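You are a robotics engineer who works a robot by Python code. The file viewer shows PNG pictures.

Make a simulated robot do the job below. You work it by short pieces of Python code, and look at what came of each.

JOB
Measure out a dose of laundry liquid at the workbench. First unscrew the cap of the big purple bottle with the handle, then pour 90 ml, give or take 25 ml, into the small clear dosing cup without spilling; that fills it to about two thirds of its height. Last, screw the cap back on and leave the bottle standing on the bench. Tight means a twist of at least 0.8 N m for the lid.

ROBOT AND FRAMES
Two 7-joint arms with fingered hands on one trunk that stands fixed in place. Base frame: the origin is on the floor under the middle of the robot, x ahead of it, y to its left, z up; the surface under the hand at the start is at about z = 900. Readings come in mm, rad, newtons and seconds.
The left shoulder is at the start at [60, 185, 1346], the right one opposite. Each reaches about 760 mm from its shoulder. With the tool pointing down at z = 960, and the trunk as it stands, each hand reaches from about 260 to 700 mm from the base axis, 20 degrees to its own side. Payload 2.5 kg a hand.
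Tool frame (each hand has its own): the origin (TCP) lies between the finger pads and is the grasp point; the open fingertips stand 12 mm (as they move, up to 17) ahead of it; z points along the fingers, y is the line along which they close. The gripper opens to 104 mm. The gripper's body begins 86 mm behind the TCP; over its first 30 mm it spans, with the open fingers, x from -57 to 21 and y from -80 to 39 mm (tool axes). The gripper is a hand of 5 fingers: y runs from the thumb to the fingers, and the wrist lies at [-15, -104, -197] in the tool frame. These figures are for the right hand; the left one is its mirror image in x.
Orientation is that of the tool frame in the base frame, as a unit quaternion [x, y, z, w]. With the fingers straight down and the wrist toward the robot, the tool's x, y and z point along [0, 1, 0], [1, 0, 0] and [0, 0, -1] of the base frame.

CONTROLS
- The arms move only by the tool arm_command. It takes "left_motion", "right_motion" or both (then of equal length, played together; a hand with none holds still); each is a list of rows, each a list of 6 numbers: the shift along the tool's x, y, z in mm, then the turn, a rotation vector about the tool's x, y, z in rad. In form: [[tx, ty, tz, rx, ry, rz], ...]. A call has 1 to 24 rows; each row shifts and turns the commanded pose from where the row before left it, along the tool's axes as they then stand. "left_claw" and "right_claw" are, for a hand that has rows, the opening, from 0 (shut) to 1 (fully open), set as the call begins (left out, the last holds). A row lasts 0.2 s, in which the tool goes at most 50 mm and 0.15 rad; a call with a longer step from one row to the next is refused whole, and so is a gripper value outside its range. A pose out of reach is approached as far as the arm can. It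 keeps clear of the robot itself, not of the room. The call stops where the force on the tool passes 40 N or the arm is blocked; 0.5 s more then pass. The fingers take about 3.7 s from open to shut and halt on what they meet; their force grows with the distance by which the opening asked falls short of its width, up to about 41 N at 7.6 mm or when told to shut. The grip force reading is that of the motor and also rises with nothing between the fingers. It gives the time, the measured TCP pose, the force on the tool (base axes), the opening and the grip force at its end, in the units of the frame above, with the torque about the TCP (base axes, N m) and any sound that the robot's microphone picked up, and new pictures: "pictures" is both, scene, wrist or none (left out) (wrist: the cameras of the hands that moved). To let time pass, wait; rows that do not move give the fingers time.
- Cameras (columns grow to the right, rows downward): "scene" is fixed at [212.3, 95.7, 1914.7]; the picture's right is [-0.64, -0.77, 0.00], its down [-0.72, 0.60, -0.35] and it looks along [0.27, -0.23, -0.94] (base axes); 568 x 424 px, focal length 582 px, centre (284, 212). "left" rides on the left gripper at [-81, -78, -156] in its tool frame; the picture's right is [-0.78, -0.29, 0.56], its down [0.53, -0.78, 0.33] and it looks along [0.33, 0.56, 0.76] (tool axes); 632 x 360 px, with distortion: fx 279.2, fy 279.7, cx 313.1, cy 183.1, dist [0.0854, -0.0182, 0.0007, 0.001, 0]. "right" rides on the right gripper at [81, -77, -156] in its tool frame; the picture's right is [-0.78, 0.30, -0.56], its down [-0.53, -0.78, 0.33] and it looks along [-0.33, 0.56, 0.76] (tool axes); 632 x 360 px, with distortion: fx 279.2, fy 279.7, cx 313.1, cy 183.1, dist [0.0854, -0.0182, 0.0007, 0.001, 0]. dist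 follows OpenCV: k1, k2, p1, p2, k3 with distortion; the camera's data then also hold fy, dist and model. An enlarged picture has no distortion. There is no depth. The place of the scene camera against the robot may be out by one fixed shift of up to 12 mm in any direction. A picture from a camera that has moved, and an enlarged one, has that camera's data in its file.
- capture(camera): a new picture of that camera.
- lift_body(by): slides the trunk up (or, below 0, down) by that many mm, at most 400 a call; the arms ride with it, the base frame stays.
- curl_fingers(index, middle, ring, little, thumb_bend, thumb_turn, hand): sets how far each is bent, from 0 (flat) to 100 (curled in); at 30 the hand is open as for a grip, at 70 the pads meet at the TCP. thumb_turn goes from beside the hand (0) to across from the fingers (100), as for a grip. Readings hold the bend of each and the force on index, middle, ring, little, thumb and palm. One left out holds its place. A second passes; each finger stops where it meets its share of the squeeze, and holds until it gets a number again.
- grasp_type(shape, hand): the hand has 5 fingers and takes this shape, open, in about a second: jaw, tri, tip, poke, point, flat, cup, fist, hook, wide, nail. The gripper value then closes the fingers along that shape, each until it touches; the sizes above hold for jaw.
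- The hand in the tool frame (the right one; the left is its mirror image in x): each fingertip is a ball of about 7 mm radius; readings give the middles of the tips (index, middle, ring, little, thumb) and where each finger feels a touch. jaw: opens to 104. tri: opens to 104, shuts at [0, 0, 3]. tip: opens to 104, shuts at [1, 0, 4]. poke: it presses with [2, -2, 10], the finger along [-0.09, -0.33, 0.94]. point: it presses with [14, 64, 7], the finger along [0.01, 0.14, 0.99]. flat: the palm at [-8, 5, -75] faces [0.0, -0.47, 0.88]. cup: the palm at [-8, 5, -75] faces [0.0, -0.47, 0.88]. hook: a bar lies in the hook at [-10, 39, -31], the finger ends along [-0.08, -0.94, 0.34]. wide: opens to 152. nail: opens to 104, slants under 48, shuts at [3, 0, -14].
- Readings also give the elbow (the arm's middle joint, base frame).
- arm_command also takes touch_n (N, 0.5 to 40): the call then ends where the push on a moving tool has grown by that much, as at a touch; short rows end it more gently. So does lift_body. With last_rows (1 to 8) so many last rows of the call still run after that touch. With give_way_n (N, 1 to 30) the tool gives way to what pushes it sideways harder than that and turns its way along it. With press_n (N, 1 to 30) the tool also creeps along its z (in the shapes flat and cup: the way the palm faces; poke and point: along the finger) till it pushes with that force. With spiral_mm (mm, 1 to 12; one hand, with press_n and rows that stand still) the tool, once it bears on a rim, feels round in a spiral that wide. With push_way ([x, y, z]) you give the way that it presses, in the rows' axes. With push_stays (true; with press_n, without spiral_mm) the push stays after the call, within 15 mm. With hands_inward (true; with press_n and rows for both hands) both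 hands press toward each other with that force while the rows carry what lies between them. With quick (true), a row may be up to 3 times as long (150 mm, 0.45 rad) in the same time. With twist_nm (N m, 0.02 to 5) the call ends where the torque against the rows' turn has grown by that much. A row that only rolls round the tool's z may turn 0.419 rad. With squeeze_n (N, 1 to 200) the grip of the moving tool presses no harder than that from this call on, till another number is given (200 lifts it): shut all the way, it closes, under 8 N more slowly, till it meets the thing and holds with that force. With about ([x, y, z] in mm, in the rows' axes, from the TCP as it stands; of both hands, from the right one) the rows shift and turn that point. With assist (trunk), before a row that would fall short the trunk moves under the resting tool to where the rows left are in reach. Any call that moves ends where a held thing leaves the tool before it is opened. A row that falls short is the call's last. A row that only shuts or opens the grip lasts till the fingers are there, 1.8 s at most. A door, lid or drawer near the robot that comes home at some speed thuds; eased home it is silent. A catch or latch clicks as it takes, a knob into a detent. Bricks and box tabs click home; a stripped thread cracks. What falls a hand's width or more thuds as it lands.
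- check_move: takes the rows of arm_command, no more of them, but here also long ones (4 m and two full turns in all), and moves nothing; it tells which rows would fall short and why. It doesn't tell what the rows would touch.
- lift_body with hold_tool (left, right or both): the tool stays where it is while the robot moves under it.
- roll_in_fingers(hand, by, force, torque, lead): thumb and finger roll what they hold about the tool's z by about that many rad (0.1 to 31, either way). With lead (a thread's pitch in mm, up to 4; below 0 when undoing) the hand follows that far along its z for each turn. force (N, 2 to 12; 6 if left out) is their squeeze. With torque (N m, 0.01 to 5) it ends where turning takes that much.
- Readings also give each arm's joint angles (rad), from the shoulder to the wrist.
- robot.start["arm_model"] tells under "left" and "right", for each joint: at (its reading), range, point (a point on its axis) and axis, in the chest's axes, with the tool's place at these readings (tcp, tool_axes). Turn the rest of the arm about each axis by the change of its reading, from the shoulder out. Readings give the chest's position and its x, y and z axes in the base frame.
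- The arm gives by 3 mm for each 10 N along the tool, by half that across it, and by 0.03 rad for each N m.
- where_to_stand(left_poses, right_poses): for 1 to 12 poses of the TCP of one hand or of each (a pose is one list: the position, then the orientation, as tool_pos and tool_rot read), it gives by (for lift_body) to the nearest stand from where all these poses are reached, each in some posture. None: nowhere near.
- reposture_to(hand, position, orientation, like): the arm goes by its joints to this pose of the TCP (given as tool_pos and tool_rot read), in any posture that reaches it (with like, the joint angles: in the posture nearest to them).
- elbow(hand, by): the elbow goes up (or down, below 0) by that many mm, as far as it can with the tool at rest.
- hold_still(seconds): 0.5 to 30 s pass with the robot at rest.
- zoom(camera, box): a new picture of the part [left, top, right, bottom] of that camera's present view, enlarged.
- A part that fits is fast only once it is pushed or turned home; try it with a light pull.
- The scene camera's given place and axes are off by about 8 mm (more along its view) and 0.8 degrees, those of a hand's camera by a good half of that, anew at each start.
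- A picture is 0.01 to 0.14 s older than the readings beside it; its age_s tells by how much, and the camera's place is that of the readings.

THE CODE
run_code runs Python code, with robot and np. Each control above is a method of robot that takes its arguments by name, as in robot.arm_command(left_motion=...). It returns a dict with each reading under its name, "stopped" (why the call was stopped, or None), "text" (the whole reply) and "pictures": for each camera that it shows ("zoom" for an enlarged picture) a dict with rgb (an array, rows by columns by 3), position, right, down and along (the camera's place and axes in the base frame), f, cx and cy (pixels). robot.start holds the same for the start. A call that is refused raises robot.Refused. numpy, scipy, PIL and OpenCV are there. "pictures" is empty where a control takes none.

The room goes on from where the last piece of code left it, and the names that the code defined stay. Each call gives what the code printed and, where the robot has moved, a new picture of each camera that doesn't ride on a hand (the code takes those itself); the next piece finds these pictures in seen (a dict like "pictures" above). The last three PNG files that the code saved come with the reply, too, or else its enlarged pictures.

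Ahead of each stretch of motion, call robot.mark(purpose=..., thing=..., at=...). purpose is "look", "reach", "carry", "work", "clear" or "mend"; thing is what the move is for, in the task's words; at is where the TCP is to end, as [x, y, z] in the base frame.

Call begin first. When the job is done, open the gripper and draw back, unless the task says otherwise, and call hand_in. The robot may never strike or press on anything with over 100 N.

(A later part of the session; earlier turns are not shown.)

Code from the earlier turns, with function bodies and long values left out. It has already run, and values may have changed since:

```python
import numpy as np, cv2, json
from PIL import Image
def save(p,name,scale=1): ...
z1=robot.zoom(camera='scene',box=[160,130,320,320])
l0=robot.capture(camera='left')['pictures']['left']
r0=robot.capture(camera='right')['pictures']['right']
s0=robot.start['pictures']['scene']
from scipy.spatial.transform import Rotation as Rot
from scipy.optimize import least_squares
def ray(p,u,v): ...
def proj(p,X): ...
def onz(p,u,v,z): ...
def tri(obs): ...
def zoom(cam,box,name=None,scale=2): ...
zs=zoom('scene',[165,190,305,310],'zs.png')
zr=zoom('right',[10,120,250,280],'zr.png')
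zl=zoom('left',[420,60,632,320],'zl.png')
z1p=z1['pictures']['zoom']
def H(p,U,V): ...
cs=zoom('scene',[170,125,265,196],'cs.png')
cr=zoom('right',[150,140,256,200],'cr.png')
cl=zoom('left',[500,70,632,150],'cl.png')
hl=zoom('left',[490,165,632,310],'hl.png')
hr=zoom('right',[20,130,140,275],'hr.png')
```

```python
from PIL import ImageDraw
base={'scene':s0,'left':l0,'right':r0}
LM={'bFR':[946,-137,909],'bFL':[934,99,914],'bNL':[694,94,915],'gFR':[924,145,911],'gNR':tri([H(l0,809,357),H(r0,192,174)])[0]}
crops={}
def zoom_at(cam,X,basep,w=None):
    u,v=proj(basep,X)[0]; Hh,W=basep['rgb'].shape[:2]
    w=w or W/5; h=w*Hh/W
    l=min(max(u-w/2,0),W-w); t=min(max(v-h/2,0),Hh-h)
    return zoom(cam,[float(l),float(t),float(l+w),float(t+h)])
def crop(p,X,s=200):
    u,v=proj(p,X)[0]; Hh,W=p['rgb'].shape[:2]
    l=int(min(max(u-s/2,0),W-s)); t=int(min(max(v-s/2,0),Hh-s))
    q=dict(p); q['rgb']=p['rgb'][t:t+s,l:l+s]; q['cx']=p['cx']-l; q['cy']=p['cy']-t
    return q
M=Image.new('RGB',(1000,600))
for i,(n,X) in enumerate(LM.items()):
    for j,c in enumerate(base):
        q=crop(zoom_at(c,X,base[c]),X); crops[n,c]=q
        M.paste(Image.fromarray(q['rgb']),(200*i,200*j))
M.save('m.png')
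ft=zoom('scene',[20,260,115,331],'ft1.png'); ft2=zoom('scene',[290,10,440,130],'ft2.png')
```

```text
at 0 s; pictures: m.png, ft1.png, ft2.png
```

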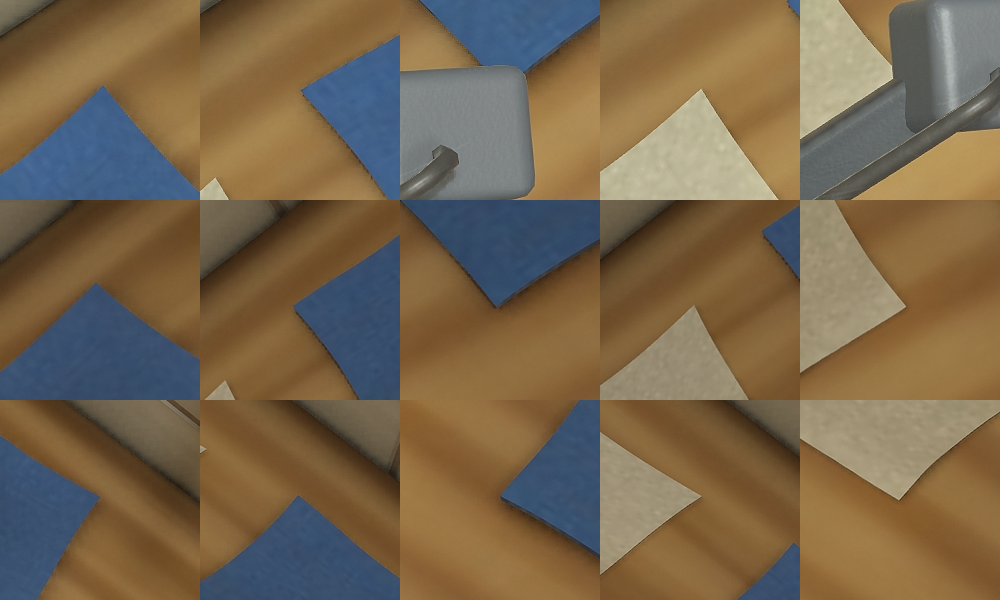

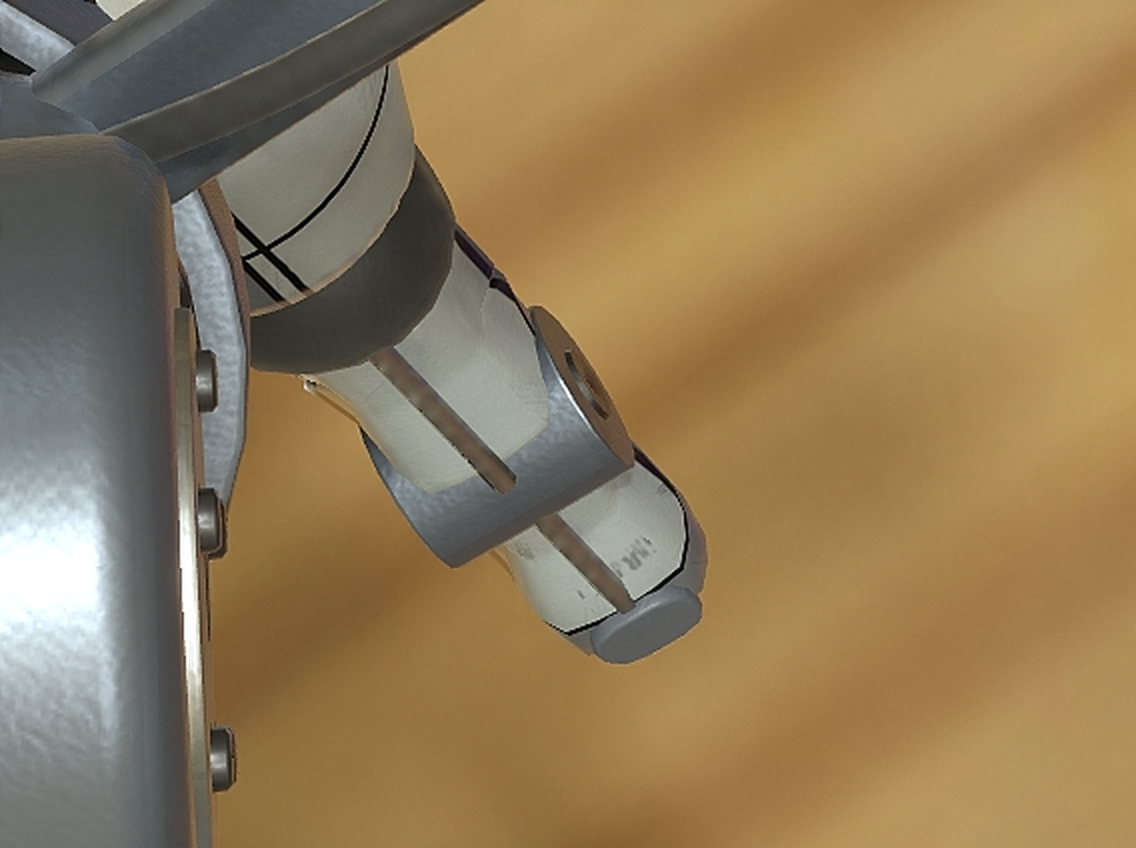

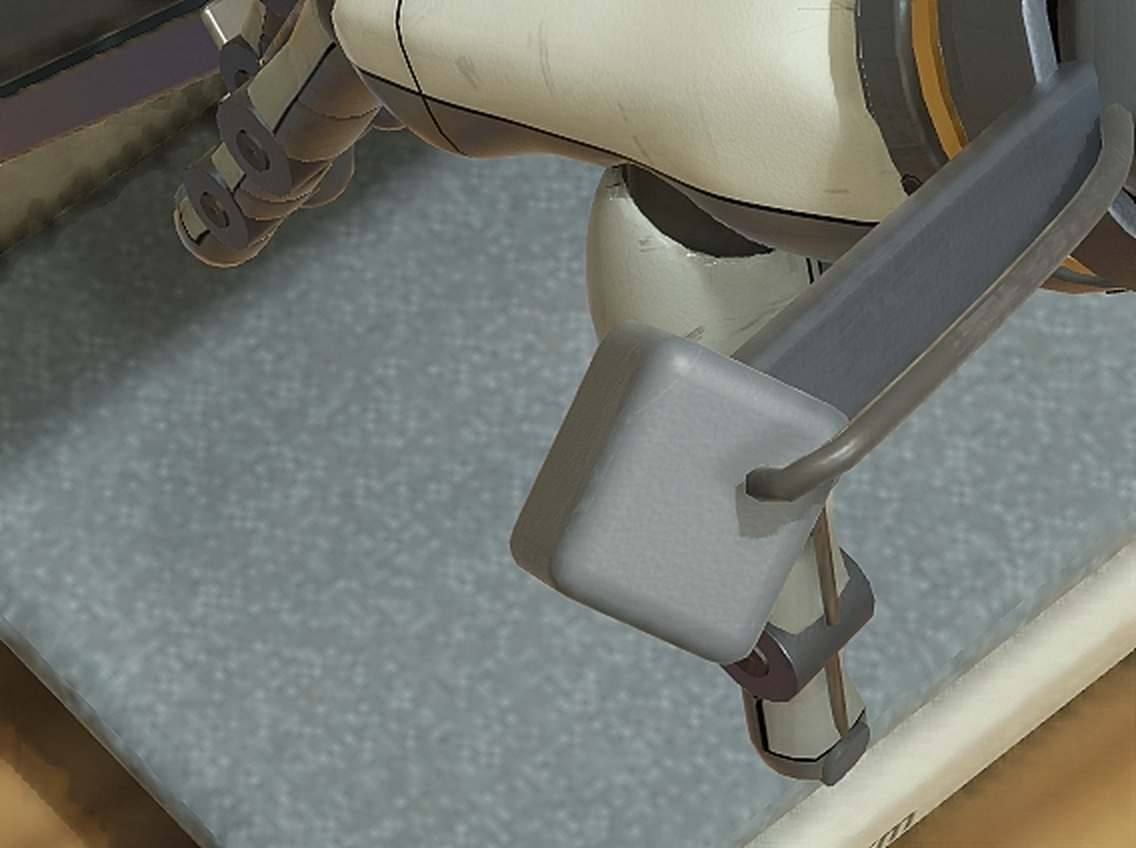

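```python
def corr(p,c):
    q=dict(p); A=np.stack([p['right'],p['down'],p['along']],1)
    U,_,Vt=np.linalg.svd(A); A=U@Vt
    q['position']=p['position']+A@c[:3]; B=A@Rot.from_rotvec(c[3:]).as_matrix()
    q['right'],q['down'],q['along']=B.T; return q
CI={'scene':0,'left':1,'right':2}
pts={'bFR':[('scene',crops['bFR','scene'],103.5,86),('left',crops['bFR','left'],96,83),('right',crops['bFR','right'],100.5,97)],
'bFL':[('scene',crops['bFL','scene'],102,91),('left',crops['bFL','left'],94,106),('right',crops['bFL','right'],98,96)],
'bNL':[('left',crops['bNL','left'],98,103),('right',crops['bNL','right'],102,95)],
'gFR':[('scene',crops['gFR','scene'],102,89),('left',crops['gFR','left'],94,106),('right',crops['gFR','right'],101,96)],
'gNR':[('left',crops['gNR','left'],106,107),('right',crops['gNR','right'],100,99)],
'bNR':[('scene',cs,557/2,131/2),('left',cl,697/2,102/2),('right',cr,857/2,319/2)]}
def hh(L): return [(a/2,b/2) for a,b in L]
circ={'rim':[('scene',cs,hh([(331,470),(352,375),(435,297),(550,264),(685,305),(747,390),(756,450),(720,560),(650,623),(530,652),(440,633),(370,575)])),
 ('right',cr,hh([(342,300),(380,220),(500,172),(620,205),(700,300),(713,360),(685,437),(560,502),(440,477),(355,385)])),
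 ('left',cl,hh([(513,370),(545,280),(690,184),(830,162),(1000,215),(1058,315),(1030,400),(900,495),(745,524),(600,492)]))],
'base':[('scene',cs,hh([(590,795),(500,770),(690,760),(745,690)])),('right',cr,hh([(450,594),(350,555),(305,480),(530,572)])),('left',cl,hh([(740,679),(620,660),(550,610),(850,645)]))],
'ctop':[('scene',zs,hh([(305,230),(320,158),(380,97),(460,76),(540,100),(595,165)])),('right',hr,hh([(294,165),(320,95),(400,49),(470,43),(560,73),(612,135)]))],
'cbot':[('scene',zs,hh([(360,385),(420,415),(480,421),(560,392),(612,325)])),('right',hr,hh([(330,270),(380,315),(470,334),(550,315),(600,270)])),('left',hl,hh([(1085,190),(1110,265),(1180,330),(1255,368)]))]}
known=[('scene',ft,625/2,560/2,[453.4,191.9,1294.6]),('scene',ft2,805/2,728/2,[367.1,-184.2,1399.4]),('scene',ft2,220/2,222/2,[484.4,-177.6,1398.8]),
 ('left',l0,700/2,680/2,[453.4,191.9,1294.6]),('right',r0,545/2,665/2,[367.1,-184.2,1399.4]),('left',l0,597/2,336/2,[570.7,185.7,1293.6]),('right',r0,628/2,320/2,[484.4,-177.6,1398.8])]
names=list(pts)
def res(x,zsig=4):
    C=x[:18].reshape(3,6); zt=x[18]; cup=x[19:24]; cap=x[24:30]; P=x[30:].reshape(-1,3); r=[]
    r+=list(C[0,:3]/8)+list(C[0,3:]/0.010)
    for k in (1,2): r+=list(C[k,:3]/3)+list(C[k,3:]/0.006)
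    r.append((zt-900)/zsig)
    for n,X in zip(names,P):
        for c,p,u,v in pts[n]:
            o,d=ray(corr(p,C[CI[c]]),u,v); r+=list(np.cross(X-o,d)/0.4)
        r.append((X[2]-zt-(3 if n[0]=='b' else 1))/1.5)
    G={'rim':(cup[0],cup[1],cup[2],cup[3]),'base':(cup[0],cup[1],zt,cup[4]),'ctop':(cap[0],cap[1],cap[2],cap[3]),'cbot':(cap[0],cap[1],cap[4],cap[5])}
    for n,L in circ.items():
        cx,cy,z,R=G[n]
        for c,p,U in L:
            q=corr(p,C[CI[c]])
            for u,v in U:
                X=onz(q,u,v,z); r.append((np.hypot(X[0]-cx,X[1]-cy)-R)/0.6)
    for c,p,u,v,X in known:
        o,d=ray(corr(p,C[CI[c]]),u,v); r+=list(np.cross(X-o,d)/1.5)
    return np.array(r)
x0=np.r_[np.zeros(18),900,630,-92,975,31,25,462,-4,1195,28,1165,28,np.concatenate([tri([o[1:] for o in pts[n]])[0] for n in names])]
for zsig in (100,2):
    sol=least_squares(res,x0,args=(zsig,),x_scale='jac'); x=sol.x
    sd=np.sqrt(np.diag(np.linalg.inv(sol.jac.T@sol.jac)))
    print(2*sol.cost,len(sol.fun));print(x[:18].reshape(3,6));print('zt',x[18],sd[18],'cup',x[19:24],sd[19:24],'cap',x[24:30],sd[24:30]);print(x[30:].reshape(-1,3))
CC=x[:18].reshape(3,6).copy()
def C_(p,c): return corr(p,CC[CI[c]])
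```

```text
51.42771790502512 164
[[ 2.628  2.429 -1.129 -0.002 -0.003  0.004]
 [ 0.292 -3.065  4.052  0.003  0.004  0.005]
 [ 4.438  2.345  0.308 -0.001  0.    -0.002]]
zt 900.6954105213628 5.031097262433614 cup [635.062 -96.546 967.748  32.073  26.838] [2.463 1.317 4.376 0.23  0.464] cap [ 468.233   -4.536 1183.817   28.152 1145.13    29.171] [1.258 0.766 3.196 0.414 3.831 0.543]
[[ 951.791 -141.462  904.12 ]
 [ 942.673   98.35   904.669]
 [ 700.643   92.213  904.943]
 [ 933.555  144.669  901.254]
 [ 711.793  151.693  900.965]
 [ 708.868 -146.773  903.866]]
51.44423140007225 164
[[ 2.65   2.419 -1.296 -0.002 -0.003  0.004]
 [ 0.307 -3.06   4.217  0.003  0.004  0.005]
 [ 4.442  2.364  0.392 -0.001  0.    -0.002]]
zt 900.0950657318679 1.8588668923436202 cup [635.261 -96.602 967.245  32.095  26.843] [1.911 1.245 1.947 0.157 0.462] cap [ 468.309   -4.534 1183.525   28.169 1144.819   29.19 ] [1.11  0.767 2.249 0.393 2.972 0.523]
[[ 952.237 -141.546  903.519]
 [ 943.11    98.443  904.069]
 [ 700.899   92.297  904.355]
 [ 933.985  144.797  900.653]
 [ 712.058  151.824  900.369]
 [ 709.132 -146.867  903.282]]
at 0 s; pictures: none, as the robot has not moved
```

```python
Zs,Hr,Hl=C_(zs,'scene'),C_(hr,'right'),C_(hl,'left')
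B=[onz(*H(Zs,*u),903) for u in [(300,650),(430,735),(620,797),(750,810),(830,785),(880,720),(900,640)]]+[onz(*H(Hr,*u),903) for u in [(380,668),(450,679),(540,668),(595,635),(630,570)]]+[onz(*H(Hl,*u),903) for u in [(700,395),(720,425),(800,485),(1000,590),(1200,680)]]
B=np.array(B);print(B)
def se(x):
    cx,cy,ph,a,b,n=x; d=B[:,:2]-[cx,cy]; u=d@[np.cos(ph),np.sin(ph)]; v=d@[-np.sin(ph),np.cos(ph)]
    return ((np.abs(u/a)**n+np.abs(v/b)**n)**(1/n)-1)*np.hypot(u,v)
s=least_squares(se,[468,-4,0.5,80,50,3]);print(s.x,np.degrees(s.x[2]),s.fun)
ph=s.x[2]
def bf(X): d=np.array(X)-[468.3,-4.5,900]; return np.array([d[0]*np.cos(ph)+d[1]*np.sin(ph),-d[0]*np.sin(ph)+d[1]*np.cos(ph),d[2]])
for n,o in {'notch':[H(Zs,356,590),H(Hl,921,464)],'notchtop':[H(Zs,331,432),H(Hl,1012,340)],'htop':[H(Zs,222,245),H(Hl,805,110)],'hbase':[H(Zs,265,358),H(Hl,793,200)],'label':[H(Zs,226,542),H(Hl,716,368)],'barL':[H(Zs,435,703),H(Hl,905,531)],'barR':[H(Zs,553,760),H(Hl,1047,610)],'dimple':[H(Zs,686,510),H(Hr,339,456)]}.items():
    X,e=tri(o); print(n,X,bf(X),e)
```

```text
[[500.591  57.682 903.   ]
 [462.347  45.89  903.   ]
 [419.607  19.304 903.   ]
 [396.322  -3.351 903.   ]
 [388.388 -22.527 903.   ]
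 [392.997 -42.543 903.   ]
 [405.464 -59.489 903.   ]
 [387.928 -20.273 903.   ]
 [393.006 -39.817 903.   ]
 [407.143 -60.98  903.   ]
 [424.113 -69.151 903.   ]
 [449.052 -65.309 903.   ]
 [514.564  57.648 903.   ]
 [504.812  58.468 903.   ]
 [481.894  51.588 903.   ]
 [440.365  29.171 903.   ]
 [407.317   7.502 903.   ]]
[467.618  -5.438   0.53   82.54   45.402   2.898] 30.375087591295845 [-0.222  2.089  1.133 -0.102  0.043  0.676 -0.363  0.793 -0.589 -0.472
  0.251 -0.007  0.145  0.284 -1.456 -1.701 -0.93 ]
notch [ 466.205   44.692 1032.461] [ 23.067  43.499 132.461] [0.2346663604203313, 0.234666360420401]
notchtop [ 473.105   33.187 1110.103] [ 23.202  30.084 210.103] [0.0008158850196467796, 0.0008158850196423143]
htop [ 532.276   23.587 1077.027] [ 69.396  -8.118 177.027] [0.5475938211072628, 0.5475938211072796]
hbase [ 528.773   25.952 1015.806] [ 67.57   -4.306 115.806] [1.1213288443314982, 1.121328844331377]
label [506.727  58.996 990.482] [65.26  35.349 90.482] [0.3605526682115042, 0.36055266821149135]
barL [460.156  41.801 933.258] [16.386 44.064 33.258] [0.18951184346898464, 0.1895118434689909]
barR [432.588  27.564 925.739] [-14.596  45.721  25.739] [0.2943894039644103, 0.29438940396440705]
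dimple [ 412.945  -11.551 1112.849] [-51.322  21.907 212.849] [0.042009460434662665, 0.04200946043463346]
at 0 s; pictures: none, as the robot has not moved
```

```python
S0,L0,R0=C_(s0,'scene'),C_(l0,'left'),C_(r0,'right')
print('press corner near',tri([H(S0,697,322),H(R0,478,545)]))
print('press corner far',tri([H(S0,517,135),H(R0,567,352)]))
print('press lid tip',tri([H(S0,507,82),H(R0,600,330)]))
# shelf edge (line along y): intersect in xz
def xz(o1,o2):
    (a,d),(b,e)=ray(*o1),ray(*o2); t=np.linalg.solve(np.array([d[[0,2]],-e[[0,2]]]).T,(b-a)[[0,2]]); return a+d*t[0],b+e*t[1]
print('shelf lower edge',xz(H(S0,100,22),H(L0,480,5)),xz(H(S0,100,22),H(R0,835,218)))
AM=robot.start['arm_model']
def fk(side,q,chest=np.array([0.9,0.7,1345.8]),full=False):
    m=AM[side]; Rm=np.eye(3); t=np.zeros(3); P=[];A=[]
    for i in range(7):
        p=np.array(m['point'][i]); a=np.array(m['axis'][i])
        P.append(Rm@p+t+chest);A.append(Rm@a)
        Ri=Rot.from_rotvec(a*(q[i]-m['at'][i])).as_matrix()
        t=t+Rm@(p-Ri@p); Rm=Rm@Ri
    pos=Rm@np.array(m['tcp'])+t+chest; R=Rm@np.array(m['tool_axes']).T
    return (pos,R,np.array(P),np.array(A)) if full else (pos,R)
def ik(side,pos,R,q0,chest=np.array([0.9,0.7,1345.8]),w=0.5):
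    rg=np.array(AM[side]['range'])
    def f(q):
        p,Rm=fk(side,q,chest); return np.r_[p-pos,200*Rot.from_matrix(Rm@R.T).as_rotvec(),w*(q-q0)]
    s=least_squares(f,np.clip(q0,rg[:,0]+1e-3,rg[:,1]-1e-3),bounds=(rg[:,0],rg[:,1]))
    return s.x,np.linalg.norm(s.fun[:6])
last=robot.start
def pose(side,r=None):
    r=r or last; return np.array(r[side+'_tool_pos'],float),Rot.from_quat(r[side+'_tool_rot']).as_matrix()
def Rz(d): return Rot.from_euler('z',d,degrees=True).as_matrix()
def Rax(a,d): a=np.array(a,float); return Rot.from_rotvec(a/np.linalg.norm(a)*np.radians(d)).as_matrix()
DOWN=np.array([[0,1,0],[1,0,0],[0,0,-1.]]).T
SIDE_R=np.array([[0,0,1],[0,-1,0],[1,0,0.]]).T
def rows_from(p0,R0_,poses):
    rows=[]
    for p,R in poses:
        rows.append([float(v) for v in np.r_[R0_.T@(p-p0),Rot.from_matrix(R0_.T@R).as_rotvec()]]); p0,R0_=p,R
    return rows
def P7(p,R): return [float(v) for v in np.r_[p,Rot.from_matrix(R).as_quat()]]
PH=30.4; e1=Rz(PH)[:,0]; e2=Rz(PH)[:,1]; BC=np.array([468.1,-4.8,900.])
Rg=Rz(PH)@SIDE_R; pg=BC-20*e1+[0,0,120]
pr,Rr=pose('right')
for back,up in [(0,0),(40,0),(80,0),(40,100),(60,200)]:
    r=robot.check_move(right_motion=rows_from(pr,Rr,[(pg-back*e1+[0,0,up],Rg)])); print(back,up,r['text'])
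print(r.keys())
print(robot.where_to_stand(right_poses=[P7(pg,Rg)])['text'])
```

```text
press corner near (array([ 486.395, -284.805,  960.865]), [0.14265736000322055, 0.14265736000340531])
press corner far (array([ 730.514, -274.881,  988.706]), [0.006544136580959441, 0.006544136580809592])
press lid tip (array([ 762.107, -290.919, 1023.131]), [0.626719672153869, 0.62671967215394])
shelf lower edge (array([ 773.189,    5.829, 1324.826]), array([ 773.189,  168.609, 1324.826])) (array([ 764.863,    7.15 , 1333.529]), array([ 764.863, -337.426, 1333.529]))
0 0 right hand would fall short: row 1 (row 1: joint 4 at its end (1 is at the shoulder); short by 240.0 mm and 1.047 rad; another posture of the arm reaches the last pose; with assist the robot looks for a place from which the rows are in reach)
right fingertips at the last pose, as now bent (base frame): [[483.0, -62.0, 1027.0], [484.0, -63.0, 1010.0], [481.0, -65.0, 993.0], [463.0, -73.0, 978.0], [423.0, 38.0, 1021.0]]
40 0 right hand would fall short: row 1 (row 1: joint 4 at its end (1 is at the shoulder); short by 259.0 mm and 1.152 rad; another posture of the arm reaches the last pose; with assist the robot looks for a place from which the rows are in reach)
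right fingertips at the last pose, as now bent (base frame): [[448.0, -83.0, 1027.0], [450.0, -83.0, 1010.0], [446.0, -85.0, 993.0], [429.0, -93.0, 978.0], [388.0, 18.0, 1021.0]]
80 0 right hand would fall short: row 1 (row 1: joint 4 at its end (1 is at the shoulder); short by 269.0 mm and 1.204 rad; another posture of the arm reaches the last pose; with assist the robot looks for a place from which the rows are in reach)
right fingertips at the last pose, as now bent (base frame): [[414.0, -103.0, 1027.0], [415.0, -103.0, 1010.0], [412.0, -105.0, 993.0], [394.0, -113.0, 978.0], [354.0, -2.0, 1021.0]]
40 100 right hand would fall short: row 1 (row 1: joint 4 at its end (1 is at the shoulder); short by 190.0 mm and 1.082 rad; another posture of the arm reaches the last pose; with assist the robot looks for a place from which the rows are in reach)
right fingertips at the last pose, as now bent (base frame): [[448.0, -83.0, 1127.0], [450.0, -83.0, 1110.0], [446.0, -85.0, 1093.0], [429.0, -93.0, 1078.0], [388.0, 18.0, 1121.0]]
60 200 right hand would fall short: row 1 (row 1: joint 4 at its end (1 is at the shoulder); short by 131.0 mm and 1.03 rad; another posture of the arm reaches the last pose; with assist the robot looks for a place from which the rows are in reach)
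right fingertips at the last pose, as now bent (base frame): [[431.0, -93.0, 1227.0], [433.0, -93.0, 1210.0], [429.0, -95.0, 1193.0], [412.0, -103.0, 1178.0], [371.0, 8.0, 1221.0]]
dict_keys(['stopped', 'text', 'right hand would fall short', 'right fingertips at the last pose, as now bent (base frame)', 'pictures'])
by: 0.0
at 0 s; pictures: scene
```

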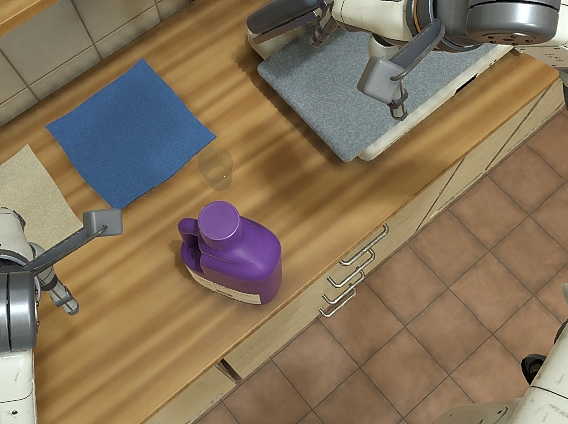

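```python
rng=np.random.default_rng(0)
def allik(side,p,R,n=30,chest=np.array([0.9,0.7,1345.8])):
    rg=np.array(AM[side]['range']); out=[]
    for _ in range(n):
        q,e=ik(side,p,R,rng.uniform(rg[:,0],rg[:,1]),chest,w=0.05)
        if e<1: out.append(np.r_[q,fk(side,q,chest,True)[2][3]])
    return np.array(sorted(out,key=lambda r:(np.sign(r[5]),r[9])))
np.set_printoptions(precision=2,suppress=True,linewidth=160)
qR0=np.array(last['right_joint angles']);qL0=np.array(last['left_joint angles'])
print(fk('right',qR0,full=True)[2])
print('grasp');print(allik('right',pg,Rg))
CUP=np.array([635.3,-96.6,967.2])
Rp=Rax(e1,80)@Rg
lip_t=Rg.T@(BC+[0,0,280]-24*e2-pg)
pp=CUP+[0,0,25]-Rp@lip_t;print(lip_t,pp)
print('pour');print(allik('right',pp,Rp))
```

```text
[[  60.9  -125.5  1345.8 ]
 [  60.9  -184.3  1345.8 ]
 [ 115.86 -241.63 1361.43]
 [ 251.57 -364.5  1412.78]
 [ 284.42 -318.82 1477.27]
 [ 322.93 -197.34 1599.75]
 [ 355.92 -197.32 1555.85]]
grasp
[[  -0.14    0.06   -0.7     1.52   -1.79   -0.84   -2.87   38.25 -188.89 1076.02]
 [  -0.25   -0.09   -0.5     1.52   -2.07   -0.66   -2.77   12.71 -150.45 1081.51]
 [  -0.25   -0.09   -0.5     1.52   -2.07   -0.66   -2.77   12.7  -150.43 1081.52]
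 [   0.12    0.27   -1.11    1.52   -1.43   -1.18   -2.89  101.72 -238.82 1083.74]
 [  -0.32   -0.25   -0.32    1.52   -2.42   -0.52   -2.57   -1.85 -111.31 1092.71]
 [   0.3     0.33   -1.36    1.52   -1.25   -1.37   -2.85  142.99 -253.31 1097.17]
 [  -0.35   -0.39   -0.17    1.52   -2.82   -0.44   -2.29   -6.46  -78.4  1105.87]
 [   0.41    0.34   -1.5     1.52   -1.15   -1.46   -2.81  165.28 -256.48 1106.62]
 [  -0.35   -0.4    -0.16    1.52   -2.85   -0.44   -2.27   -6.53  -75.84 1107.04]
 [  -0.35   -0.4    -0.16    1.52   -2.85   -0.44   -2.27   -6.53  -75.84 1107.04]
 [   0.52    0.34   -1.66    1.52   -1.04   -1.57   -2.76  189.64 -256.17 1118.7 ]
 [   0.07    0.24   -1.04    1.52    1.65    1.13    0.24   90.24 -232.55 1080.98]
 [  -0.27   -0.13   -0.45    1.52    0.99    0.62    0.41    7.8  -139.81 1084.04]
 [  -0.35   -0.4    -0.16    1.52    0.29    0.44    0.87   -6.47  -75.84 1107.02]
 [   0.61    0.33   -1.78    1.52    2.19    1.64    0.43  206.69 -253.33 1128.33]
 [   0.82    0.25   -2.08    1.52    2.45    1.8     0.59  249.31 -234.66 1157.97]]
[160.  24.  20.] [536.21  32.78 988.05]
pour
[[   0.14   -0.08   -0.45    1.51   -0.08   -0.73    3.    115.25 -153.04 1082.39]
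 [   0.14   -0.08   -0.45    1.51   -0.08   -0.73    3.    115.25 -153.04 1082.39]
 [   0.14   -0.08   -0.45    1.51   -0.08   -0.73    3.    115.25 -153.04 1082.39]
 [   0.04   -0.4    -0.1     1.51   -0.04   -0.71    2.48   91.79  -76.91 1099.16]
 [   0.04   -0.4    -0.1     1.51   -0.04   -0.71    2.48   91.79  -76.91 1099.16]
 [   1.23    0.27   -2.12    1.51   -0.03   -0.83   -1.46  306.54 -241.04 1247.02]]
at 0 s; pictures: none, as the robot has not moved
```

```python
def on_tool_x(p,u,v,side,xt,r=None):
    P,R=pose(side,r); o,d=ray(p,u,v); o=R.T@(o-P); d=R.T@d; return o+d*(xt-o[0])/d[0]
F2=C_(ft2,'scene')
for n,o in {'DIP':[H(F2,215,208),H(R0,655,308)],'PIP':[H(F2,252,148),H(R0,686,294)],'thIP':[H(F2,755,660),H(R0,564,618)]}.items():
    X,e=tri(o);print(n,Rr.T@(X-pr),e)
# rectify right camera picture on the plane tool x=0 and scene likewise
def rect(p,side,xt,r=None):
    P,R=pose(side,r); ys,zs_=np.meshgrid(np.arange(-110,110,0.4),np.arange(-150,30,0.4))
    X=P+np.stack([np.full(ys.size,xt),ys.ravel(),zs_.ravel()],1)@R.T
    uv=proj(p,X).reshape(*ys.shape,2).astype(np.float32)-0.5
    im=cv2.remap(p['rgb'],uv[...,0],uv[...,1],cv2.INTER_LINEAR)
    for k in range(0,550,50): cv2.line(im,(k+25,0),(k+25,450),(255,255,0),1); 
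    for k in range(25,450,50): cv2.line(im,(0,k),(550,k),(255,255,0),1)
    t=np.linspace(0,2*np.pi,200); n=2.9
    y=46*np.sign(np.cos(t))*np.abs(np.cos(t))**(2/n); z=25+84*np.sign(np.sin(t))*np.abs(np.sin(t))**(2/n)
    cv2.polylines(im,[np.stack([(y+110)/0.4,(z+150)/0.4],1).astype(np.int32)],True,(255,0,255),2)
    return im
Image.fromarray(np.hstack([rect(R0,'right',3),rect(F2,'right',3)])).save('hand.png')
chest=np.array([0.9,0.7,1345.8])
for yaw in range(-240,121,30):
    S=allik('left',np.array([468.3,-4.5,1165]),Rz(yaw)@DOWN,n=14)
    print(yaw); 
    if len(S): 
        S=S[S[:,5]<0]
        if len(S): print(S[[0,len(S)//2,-1]])
```

```text
DIP [ 15.36  49.81 -20.22] [1.4843884541856458, 1.4843884541857952]
PIP [ 17.26  41.46 -42.94] [1.2173901800674185, 1.2173901800673166]
thIP [ -3.57 -47.63   2.61] [0.4192924214566291, 0.41929242145669543]
-240
-210
-180
-150
[[   1.52   -0.12   -1.11    0.39    1.7    -2.01   -1.98  326.85  135.66 1339.86]
 [   1.52   -0.12   -1.11    0.39    1.7    -2.01   -1.98  326.85  135.66 1339.86]
 [   1.61   -0.1    -1.58    0.39    2.17   -1.92   -2.02  327.38  139.07 1354.87]]
-120
[[   1.16   -0.02   -0.45    0.99    1.19   -2.01   -1.31  315.3   171.95 1254.35]
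 [   1.58    0.26   -1.51    0.99    2.18   -1.49   -1.37  326.71  236.75 1348.9 ]
 [   1.58    0.26   -1.51    0.99    2.18   -1.49   -1.37  326.71  236.75 1348.9 ]]
-90
[[   1.04    0.18   -0.58    1.4     1.24   -1.73   -0.72  299.93  224.4  1224.81]
 [   1.47    0.47   -1.36    1.4     1.86   -1.21   -0.7   309.5   290.82 1325.33]
 [   1.47    0.47   -1.36    1.4     1.86   -1.21   -0.7   309.5   290.82 1325.33]]
-60
[[   0.79   -0.08   -0.26    1.7     0.6    -1.9    -0.4   265.35  159.52 1170.34]
 [   2.05    0.47   -2.16    1.7     2.01   -0.55   -0.04  286.18  292.74 1450.98]
 [   2.05    0.47   -2.16    1.7     2.01   -0.55   -0.04  286.18  292.74 1450.98]]
-30
[[   0.87    0.16   -0.63    1.86    0.56   -1.78    0.36  276.19  217.57 1184.84]
 [   1.57    0.54   -1.51    1.86    1.1    -1.19    0.88  302.63  307.5  1346.41]
 [   2.04    0.45   -2.07    1.86    1.31   -0.78    1.07  289.32  286.62 1450.25]]
0
[[   0.85    0.     -0.69    1.85    0.15   -2.01    0.74  274.13  173.43 1179.51]
 [   2.06    0.28   -2.05    1.85    1.25   -1.12    1.69  299.02  242.93 1461.09]
 [   2.21    0.18   -2.23    1.85    1.35   -0.95    1.74  283.39  219.21 1496.28]]
30
[[   1.41    0.15   -1.34    1.67    0.79   -2.01    1.79  328.    207.73 1307.83]
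 [   1.41    0.15   -1.34    1.67    0.79   -2.01    1.79  328.    207.73 1307.83]
 [   1.41    0.15   -1.34    1.67    0.79   -2.01    1.79  328.    207.73 1307.83]]
60
[[   1.66   -0.01   -1.62    1.35    1.21   -2.01    2.31  329.66  162.67 1368.32]
 [   2.1    -0.17   -2.2     1.35    1.82   -1.52    2.34  294.11  124.18 1468.68]
 [   2.1    -0.17   -2.2     1.35    1.82   -1.52    2.34  294.11  124.18 1468.68]]
90
[[   1.76   -0.21   -1.85    0.94    1.6    -2.01    2.61  317.47  111.85 1390.37]
 [   1.76   -0.21   -1.85    0.94    1.6    -2.01    2.61  317.47  111.85 1390.37]
 [   1.98   -0.31   -2.27    0.94    2.05   -1.77    2.55  297.46   87.61 1433.48]]
120
at 0 s; pictures: hand.png
```

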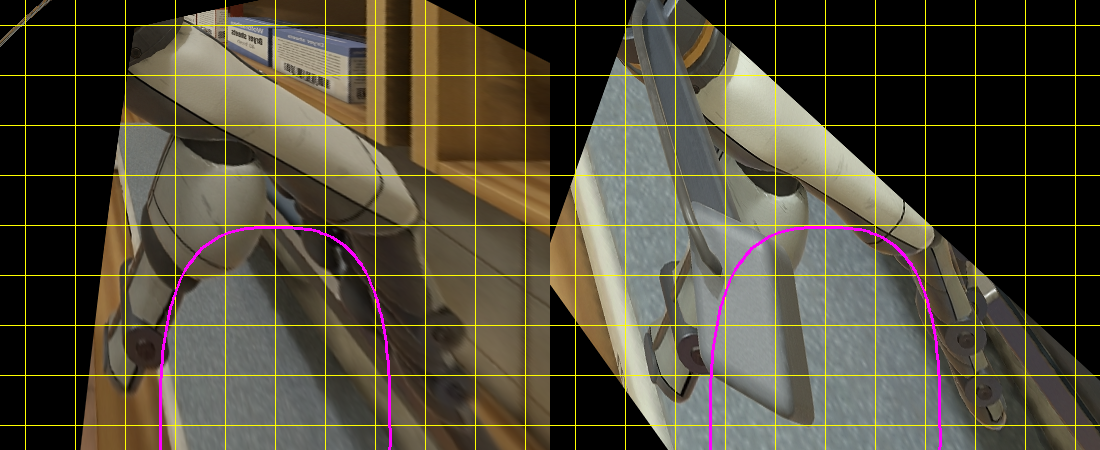

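```python
ppre=BC-105*e1+[0,0,125]
S=allik('right',ppre,Rg,40);print(S)
qpre,e=ik('right',ppre,Rg,np.array([0.0,0.35,-1.1,1.7,-1.4,-1.2,-2.8]));print(qpre,e)
for t in np.linspace(0,1,13):
    q=qR0+(qpre-qR0)*t; p,R,P,A=fk('right',q,full=True)
    d=ppre-pr; dev=np.linalg.norm(np.cross(p-pr,d/np.linalg.norm(d)))
    print(round(t,2),p,'z',R[:,2],'x',R[:,0],'wrist',P[5],round(dev))
```

```text
[[  -0.2     0.4    -0.96    1.76   -1.63   -1.13   -2.86   21.09 -275.33 1093.92]
 [  -0.44    0.18   -0.62    1.77   -1.94   -0.82   -2.78  -37.3  -221.7  1096.25]
 [   0.07    0.52   -1.32    1.76   -1.42   -1.41   -2.85   83.67 -300.92 1102.5 ]
 [  -0.53    0.03   -0.46    1.77   -2.18   -0.66   -2.65  -59.32 -184.06 1103.18]
 [   0.13    0.53   -1.4     1.76   -1.37   -1.47   -2.84   96.48 -303.35 1105.22]
 [   0.22    0.54   -1.5     1.76   -1.31   -1.54   -2.82  114.7  -305.31 1109.63]
 [   0.38    0.53   -1.7     1.76   -1.2    -1.68   -2.78  148.23 -304.31 1119.34]
 [   0.58    0.49   -1.96    1.76   -1.03   -1.85   -2.7   190.12 -293.95 1134.63]
 [  -0.24    0.38   -0.91    1.76    1.47    1.09    0.28   11.06 -268.65 1093.38]
 [  -0.34    0.29   -0.76    1.76    1.35    0.95    0.31  -13.99 -248.08 1093.53]
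 [  -0.4     0.23   -0.68    1.76    1.26    0.87    0.34  -28.33 -232.88 1094.81]
 [  -0.45    0.16   -0.59    1.76    1.16    0.79    0.38  -41.63 -215.49 1097.14]
 [  -0.48    0.11   -0.54    1.76    1.1     0.74    0.41  -48.82 -204.22 1099.06]
 [  -0.53    0.02   -0.45    1.76    0.94    0.65    0.5   -60.37 -181.52 1103.72]
 [   0.3     0.54   -1.61    1.76    1.88    1.61    0.34  131.72 -305.49 1114.26]
 [  -0.63   -0.29   -0.18    1.76    0.21    0.46    1.04  -75.88 -104.71 1126.08]
 [   0.7     0.43   -2.12    1.76    2.23    1.95    0.52  215.7  -281.49 1146.04]]
[-0.07  0.47 -1.14  1.76 -1.52 -1.27 -2.86] 0.00026270466607049525
0.0 [ 427.32 -182.23 1402.55] z [-0.  0. -1.] x [0. 1. 0.] wrist [ 322.93 -197.34 1599.75] 2
0.08 [ 459.21 -126.03 1358.16] z [-0.02  0.14 -0.99] x [-0.18  0.97  0.14] wrist [ 363.25 -186.64 1550.86] 57
0.17 [ 476.84  -70.38 1316.61] z [-0.06  0.3  -0.95] x [-0.32  0.9   0.3 ] wrist [ 394.21 -175.86 1495.66] 103
0.25 [ 483.45  -19.01 1281.11] z [-0.1   0.47 -0.88] x [-0.41  0.79  0.46] wrist [ 414.85 -165.04 1435.97] 141
0.33 [ 483.16   24.64 1252.88] z [-0.14  0.63 -0.76] x [-0.45  0.65  0.62] wrist [ 424.55 -154.17 1373.73] 171
0.42 [ 480.     57.68 1231.02] z [-0.14  0.78 -0.61] x [-0.45  0.5   0.74] wrist [ 423.1  -143.28 1310.97] 193
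0.5 [ 476.8    78.03 1212.8 ] z [-0.11  0.9  -0.43] x [-0.42  0.35  0.84] wrist [ 410.62 -132.38 1249.71] 206
0.58 [ 474.51   84.57 1194.42] z [-0.02  0.97 -0.24] x [-0.37  0.22  0.9 ] wrist [ 387.63 -121.48 1191.89] 206
0.67 [ 471.83   77.22 1172.11] z [ 0.12  0.99 -0.08] x [-0.32  0.11  0.94] wrist [ 354.98 -110.61 1139.33] 193
0.75 [ 465.42   56.97 1143.23] z [0.3  0.95 0.04] x [-0.26  0.04  0.97] wrist [ 313.82  -99.78 1093.64] 166
0.83 [ 450.61   25.75 1107.28] z [0.51 0.86 0.1 ] x [-0.19 -0.    0.98] wrist [ 265.58  -89.01 1056.2 ] 125
0.92 [ 422.56  -13.68 1066.31] z [0.7  0.7  0.08] x [-0.11 -0.01  0.99] wrist [ 211.91  -78.3  1028.06] 69
1.0 [ 377.54  -57.93 1025.  ] z [0.86 0.51 0.  ] x [-0. -0.  1.] wrist [ 154.62  -67.67 1009.99] 0
at 0 s; pictures: none, as the robot has not moved
```

```python
pg=BC-39*e1+[0,0,120]
lip_t=Rg.T@(BC+[0,0,280]-24*e2-pg)
def pour_pose(th,dyaw,h=None):
    R=Rz(dyaw)@Rax(e1,th)@Rg
    if h is None: h=max(280*np.cos(np.radians(th))+22*np.sin(np.radians(th))+20,90)
    return np.array([CUP[0],CUP[1],900+h])-R@lip_t,R
def ik_el(side,pos,R,q0,ey,chest=chest):
    def f(q):
        p,Rm,P,A=fk(side,q,chest,True); return np.r_[p-pos,200*Rot.from_matrix(Rm@R.T).as_rotvec(),100*(q[2]-ey)]
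    s=least_squares(f,q0); return s.x,fk(side,s.x,chest,True)[2]
for dyaw in (0,-15,-30):
  for q3 in (-0.6,-1.1,-1.6):
    q=np.array([0.12,0.27,-1.11,1.52,-1.43,-1.18,-2.89]); print('dyaw',dyaw,'q3',q3)
    for th in (0,20,40,60,70,80,90):
        pp,Rp=pour_pose(th,dyaw*min(th/60,1))
        if th<60: pp=pg+(pour_pose(60,dyaw)[0]-pg)*th/60
        q,P=ik_el('right',pp,Rp,q,q3)
        if th in (0,40,70,90): print('  ',th,pp,q,P[3],P[5])
```

```text
dyaw 0 q3 -0.6
   0 [ 434.46  -24.54 1020.  ] [-0.25  0.03 -0.6   1.58 -1.93 -0.76 -2.82] [   9.23 -180.68 1080.03] [ 211.54  -34.28 1005.  ]
   40 [ 495.13    0.84 1019.89] [-0.05 -0.02 -0.6   1.68 -0.9  -0.75 -3.17] [  64.41 -168.75 1075.5 ] [ 279.69  -21.63 1075.5 ]
   70 [ 521.43   20.42 1004.27] [ 0.13  0.04 -0.6   1.63 -0.27 -0.81 -3.11] [ 111.5  -183.41 1079.8 ] [ 326.13  -36.39 1097.25]
   90 [ 520.7    21.67 1014.  ] [ 0.2   0.15 -0.6   1.69  0.14 -0.85 -3.02] [ 130.35 -212.43 1085.6 ] [ 343.02  -65.17 1118.41]
dyaw 0 q3 -1.1
   0 [ 434.46  -24.54 1020.  ] [ 0.07  0.31 -1.1   1.58 -1.46 -1.19 -2.89] [  87.93 -249.69 1084.44] [ 211.54  -34.27 1004.99]
   40 [ 495.13    0.84 1019.89] [ 0.31  0.3  -1.1   1.68 -0.72 -1.1  -2.75] [ 148.94 -246.19 1097.34] [ 279.7   -21.65 1075.51]
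   70 [ 521.43   20.42 1004.27] [ 0.46  0.33 -1.1   1.63 -0.24 -0.93 -2.53] [ 185.07 -254.93 1115.78] [ 326.14  -36.42 1097.25]
   90 [ 520.7    21.67 1014.  ] [ 0.53  0.43 -1.1   1.69  0.11 -0.79 -2.42] [ 197.33 -280.96 1132.82] [ 343.03  -65.2  1118.4 ]
dyaw 0 q3 -1.6
   0 [ 434.46  -24.54 1020.  ] [ 0.44  0.39 -1.6   1.58 -1.12 -1.55 -2.79] [ 169.7  -268.14 1112.46] [ 211.54  -34.28 1005.  ]
   40 [ 495.13    0.84 1019.89] [ 0.7   0.38 -1.6   1.68 -0.5  -1.33 -2.4 ] [ 227.55 -266.41 1148.82] [ 279.7   -21.67 1075.52]
   70 [ 521.43   20.42 1004.27] [ 0.84  0.41 -1.6   1.63 -0.15 -1.   -2.08] [ 250.95 -273.72 1174.92] [ 326.15  -36.44 1097.26]
   90 [ 520.7    21.67 1014.  ] [ 0.92  0.51 -1.6   1.69  0.05 -0.77 -1.9 ] [ 255.25 -298.29 1195.63] [ 343.05  -65.23 1118.4 ]
dyaw -15 q3 -0.6
   0 [ 434.46  -24.54 1020.  ] [-0.25  0.03 -0.6   1.58 -1.93 -0.76 -2.82] [   9.23 -180.68 1080.03] [ 211.54  -34.28 1005.  ]
   40 [ 516.63   17.29 1019.89] [ 0.04 -0.2  -0.6   1.46 -1.14 -0.87 -2.97] [  88.55 -118.97 1084.49] [ 300.56   32.56 1075.5 ]
   70 [ 555.59   45.91 1004.27] [ 0.25 -0.22 -0.6   1.31 -0.7  -0.89 -2.73] [ 142.39 -113.2  1097.56] [ 352.25   41.56 1097.24]
   90 [ 555.21   47.3  1014.  ] [ 0.27 -0.12 -0.6   1.45 -0.31 -0.88 -2.69] [ 149.   -140.23 1093.59] [ 361.11    9.39 1118.4 ]
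dyaw -15 q3 -1.1
   0 [ 434.46  -24.54 1020.  ] [ 0.07  0.31 -1.1   1.58 -1.46 -1.19 -2.89] [  87.93 -249.69 1084.44] [ 211.54  -34.27 1004.99]
   40 [ 516.63   17.29 1019.89] [ 0.37  0.09 -1.1   1.46 -0.79 -1.25 -2.68] [ 167.56 -190.7  1097.01] [ 300.56   32.54 1075.51]
   70 [ 555.59   45.91 1004.27] [ 0.54  0.03 -1.1   1.31 -0.4  -1.1  -2.33] [ 208.68 -175.03 1119.1 ] [ 352.25   41.53 1097.25]
   90 [ 555.21   47.3  1014.  ] [ 0.58  0.15 -1.1   1.45 -0.14 -0.98 -2.16] [ 217.2  -207.95 1125.97] [ 361.12    9.36 1118.4 ]
dyaw -15 q3 -1.6
   0 [ 434.46  -24.54 1020.  ] [ 0.44  0.39 -1.6   1.58 -1.12 -1.55 -2.79] [ 169.7  -268.14 1112.46] [ 211.54  -34.28 1005.  ]
   40 [ 516.63   17.29 1019.89] [ 0.75  0.17 -1.6   1.46 -0.42 -1.48 -2.34] [ 243.74 -211.43 1147.94] [ 300.57   32.53 1075.53]
   70 [ 555.59   45.91 1004.27] [ 0.88  0.11 -1.6   1.31 -0.1  -1.19 -1.94] [ 269.97 -193.71 1174.  ] [ 352.26   41.51 1097.26]
   90 [ 555.21   47.3  1014.  ] [ 0.94  0.23 -1.6   1.45  0.03 -1.   -1.72] [ 277.1  -227.32 1188.57] [ 361.13    9.33 1118.41]
dyaw -30 q3 -0.6
   0 [ 434.46  -24.54 1020.  ] [-0.25  0.03 -0.6   1.58 -1.93 -0.76 -2.82] [   9.23 -180.68 1080.03] [ 211.54  -34.28 1005.  ]
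   40 [ 541.65   27.61 1019.89] [ 0.21 -0.34 -0.6   1.16 -1.28 -1.05 -2.75] [ 130.47  -83.36 1104.37] [ 331.52   80.16 1075.51]
   70 [ 595.19   61.68 1004.27] [ 0.59 -0.44 -0.6   0.7  -0.93 -0.99 -2.23] [ 207.53  -58.37 1156.17] [ 397.65  110.08 1097.25]
   90 [ 595.18   63.12 1014.  ] [ 0.49 -0.33 -0.6   1.01 -0.65 -0.91 -2.24] [ 194.39  -85.77 1131.82] [ 397.88   76.72 1118.4 ]
dyaw -30 q3 -1.1
   0 [ 434.46  -24.54 1020.  ] [ 0.07  0.31 -1.1   1.58 -1.46 -1.19 -2.89] [  87.93 -249.69 1084.44] [ 211.54  -34.27 1004.99]
   40 [ 541.65   27.61 1019.89] [ 0.48 -0.11 -1.1   1.16 -0.8  -1.36 -2.55] [ 193.08 -137.4  1114.18] [ 331.52   80.15 1075.52]
   70 [ 595.19   61.68 1004.27] [ 0.75 -0.31 -1.1   0.7  -0.46 -1.12 -2.05] [ 238.51  -84.12 1167.66] [ 397.65  110.07 1097.26]
   90 [ 595.18   63.12 1014.  ] [ 0.72 -0.14 -1.1   1.01 -0.28 -1.05 -1.91] [ 242.16 -129.69 1152.2 ] [ 397.89   76.7  1118.4 ]
dyaw -30 q3 -1.6
   0 [ 434.46  -24.54 1020.  ] [ 0.44  0.39 -1.6   1.58 -1.12 -1.55 -2.79] [ 169.7  -268.14 1112.46] [ 211.54  -34.28 1005.  ]
   40 [ 541.65   27.61 1019.89] [ 0.81 -0.04 -1.6   1.16 -0.32 -1.54 -2.26] [ 254.59 -154.63 1158.93] [ 331.52   80.14 1075.53]
   70 [ 595.19   61.68 1004.27] [ 0.95 -0.27 -1.6   0.7   0.01 -1.17 -1.83] [ 267.47  -92.9  1196.5 ] [ 397.65  110.06 1097.27]
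   90 [ 595.18   63.12 1014.  ] [ 0.99 -0.08 -1.6   1.01  0.08 -1.08 -1.58] [ 285.01 -144.01 1199.28] [ 397.89   76.68 1118.41]
at 0 s; pictures: none, as the robot has not moved
```

```python
from scipy.interpolate import BSpline
ppre=BC-100*e1+[0,0,120]
qpre,_=ik_el('right',ppre,Rg,qpre,-1.2)
def bez(C,t):
    from math import comb
    n=len(C)-1; return sum(comb(n,k)*(t**k*(1-t)**(n-k))[:,None]*C[k] for k in range(n+1))
T=np.linspace(0,1,21)
HANDPTS=np.array([[6,90,-12],[-43,90,-30],[0,-88,-12],[81,-77,-156],[-15,-104,-197],[0,30,-80]])
def clear_bottle(X):
    d=X-BC; u=d@e1; v=d@e2; 
    dd=np.stack([np.abs(u)-60,np.abs(v)-22,d[:,2]-260],1)
    return np.linalg.norm(np.maximum(dd,0),axis=1)+np.minimum(dd.max(1),0)-24
rgR=np.array(AM['right']['range'])
def cost(x):
    Q=bez(np.vstack([qR0,x.reshape(-1,7),qpre]),T); F=[fk('right',q,full=True) for q in Q]
    P=np.array([f[0] for f in F]); r=list(np.diff(P,axis=0).ravel()/10)
    for a,b in zip(F[:-1],F[1:]): r+=list(Rot.from_matrix(b[1]@a[1].T).as_rotvec()*15)
    r+=list(np.diff(Q,axis=0).ravel()*8)
    for k,f in enumerate(F): r+=list(np.minimum(clear_bottle(f[0]+HANDPTS@f[1].T)-40,0)/3)
    r+=list((np.maximum(Q-rgR[:,1]+0.15,0)+np.maximum(rgR[:,0]+0.15-Q,0)).ravel()*20)
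    r+=list(np.maximum(0.25-Q[:,1],0)*20)
    return np.array(r)
x0=np.array([qR0+(qpre-qR0)*t for t in (0.25,0.5,0.75)]).ravel()
s=least_squares(cost,x0,max_nfev=30)
CQ=np.vstack([qR0,s.x.reshape(-1,7),qpre]);Q=bez(CQ,T)
for q in Q:
    p,R,P,A=fk('right',q,full=True);print(q,p,R[:,2],P[3],round(clear_bottle(p+HANDPTS@R.T).min()))
pathR=[fk('right',q) for q in Q[1:]]
rows=rows_from(pr,Rr,pathR)
print(np.linalg.norm(np.array(rows)[:,:3],axis=1),np.linalg.norm(np.array(rows)[:,3:],axis=1))
print(robot.check_move(right_motion=rows)['text'])
print(robot.check_move(right_motion=rows_from(pr,Rr,pathR+[(pg,Rg),pour_pose(60,0),pour_pose(90,0)]))['text'])
```

```text
[ 1.85  0.79 -0.9   1.78 -1.76  2.01 -2.28] [ 427.32 -182.23 1402.55] [-0.  0. -1.] [ 251.57 -364.5  1412.78] 272
[ 1.76  0.88 -0.88  1.85 -1.71  1.86 -2.25] [ 431.08 -177.17 1382.96] [ 0.02  0.11 -0.99] [ 238.35 -383.15 1393.64] 255
[ 1.67  0.98 -0.88  1.92 -1.66  1.7  -2.24] [ 434.51 -172.33 1361.92] [ 0.03  0.21 -0.98] [ 221.67 -400.17 1375.31] 234
[ 1.58  1.08 -0.88  1.97 -1.62  1.53 -2.23] [ 437.35 -167.32 1340.19] [ 0.02  0.31 -0.95] [ 202.51 -414.7  1359.21] 214
[ 1.47  1.17 -0.89  2.02 -1.59  1.35 -2.24] [ 439.56 -161.99 1318.38] [ 0.02  0.41 -0.91] [ 182.27 -426.34 1346.29] 193
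[ 1.36  1.24 -0.9   2.05 -1.55  1.16 -2.25] [ 441.19 -156.35 1296.89] [ 0.02  0.5  -0.86] [ 162.58 -435.09 1336.84] 173
[ 1.25  1.31 -0.92  2.08 -1.53  0.97 -2.28] [ 442.29 -150.44 1275.91] [ 0.02  0.59 -0.81] [ 144.97 -441.23 1330.45] 154
[ 1.13  1.36 -0.94  2.1  -1.5   0.78 -2.31] [ 442.9  -144.36 1255.5 ] [ 0.03  0.66 -0.75] [ 130.6  -445.2  1326.15] 135
[ 1.02  1.4  -0.97  2.12 -1.48  0.59 -2.34] [ 442.96 -138.13 1235.59] [ 0.05  0.73 -0.68] [ 120.12 -447.49 1322.52] 118
[ 0.9   1.41 -0.99  2.13 -1.47  0.4  -2.39] [ 442.36 -131.79 1216.06] [ 0.07  0.79 -0.61] [ 113.57 -448.44 1318.01] 102
[ 0.79  1.41 -1.02  2.13 -1.46  0.21 -2.44] [ 440.96 -125.36 1196.81] [ 0.11  0.84 -0.54] [ 110.45 -448.23 1311.16] 89
[ 0.68  1.39 -1.05  2.13 -1.45  0.03 -2.49] [ 438.64 -118.86 1177.75] [ 0.15  0.87 -0.46] [ 109.78 -446.79 1300.77] 80
[ 0.57  1.35 -1.08  2.12 -1.44 -0.15 -2.54] [ 435.32 -112.31 1158.82] [ 0.21  0.9  -0.38] [ 110.33 -443.74 1286.1 ] 74
[ 0.47  1.29 -1.11  2.11 -1.44 -0.32 -2.59] [ 430.97 -105.74 1139.98] [ 0.27  0.91 -0.31] [ 110.76 -438.5  1266.98] 70
[ 0.37  1.21 -1.13  2.09 -1.44 -0.49 -2.65] [ 425.59  -99.12 1121.25] [ 0.35  0.91 -0.23] [ 109.89 -430.29 1243.81] 67
[ 0.28  1.11 -1.15  2.05 -1.44 -0.64 -2.7 ] [ 419.27  -92.36 1102.7 ] [ 0.43  0.89 -0.17] [ 106.85 -418.32 1217.58] 62
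[ 0.2   1.   -1.17  2.01 -1.44 -0.79 -2.74] [ 412.18  -85.36 1084.5 ] [ 0.52  0.85 -0.11] [ 101.27 -401.87 1189.76] 58
[ 0.13  0.88 -1.19  1.96 -1.45 -0.93 -2.78] [ 404.55  -78.03 1066.86] [ 0.62  0.79 -0.06] [  93.39 -380.56 1162.1 ] 55
[ 0.07  0.75 -1.2   1.9  -1.46 -1.07 -2.82] [ 396.71  -70.39 1050.06] [ 0.71  0.71 -0.03] [  83.99 -354.41 1136.41] 55
[ 0.03  0.61 -1.2   1.82 -1.47 -1.2  -2.84] [ 389.02  -62.67 1034.38] [ 0.79  0.61 -0.01] [  74.31 -324.05 1114.27] 57
[-0.01  0.47 -1.2   1.73 -1.48 -1.32 -2.85] [ 381.85  -55.4  1020.  ] [ 0.86  0.51 -0.  ] [  65.77 -290.7  1096.86] 60
[20.59 21.86 22.48 22.56 22.28 21.82 21.31 20.87 20.54 20.34 20.27 20.31 20.43 20.58 20.72 20.75 20.57 20.05 19.1  17.63] [0.11 0.11 0.11 0.11 0.1  0.1  0.1  0.1  0.09 0.1  0.1  0.1  0.11 0.11 0.12 0.12 0.13 0.13 0.14 0.14]
every row is in reach
right fingertips at the last pose, as now bent (base frame): [[414.0, -103.0, 1027.0], [415.0, -103.0, 1010.0], [412.0, -105.0, 993.0], [395.0, -113.0, 978.0], [354.0, -2.0, 1021.0]]
every row is in reach
right fingertips at the last pose, as now bent (base frame): [[527.0, 19.0, 957.0], [519.0, 34.0, 956.0], [507.0, 47.0, 956.0], [483.0, 50.0, 958.0], [523.0, 24.0, 1074.0]]
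at 0 s; pictures: scene
```

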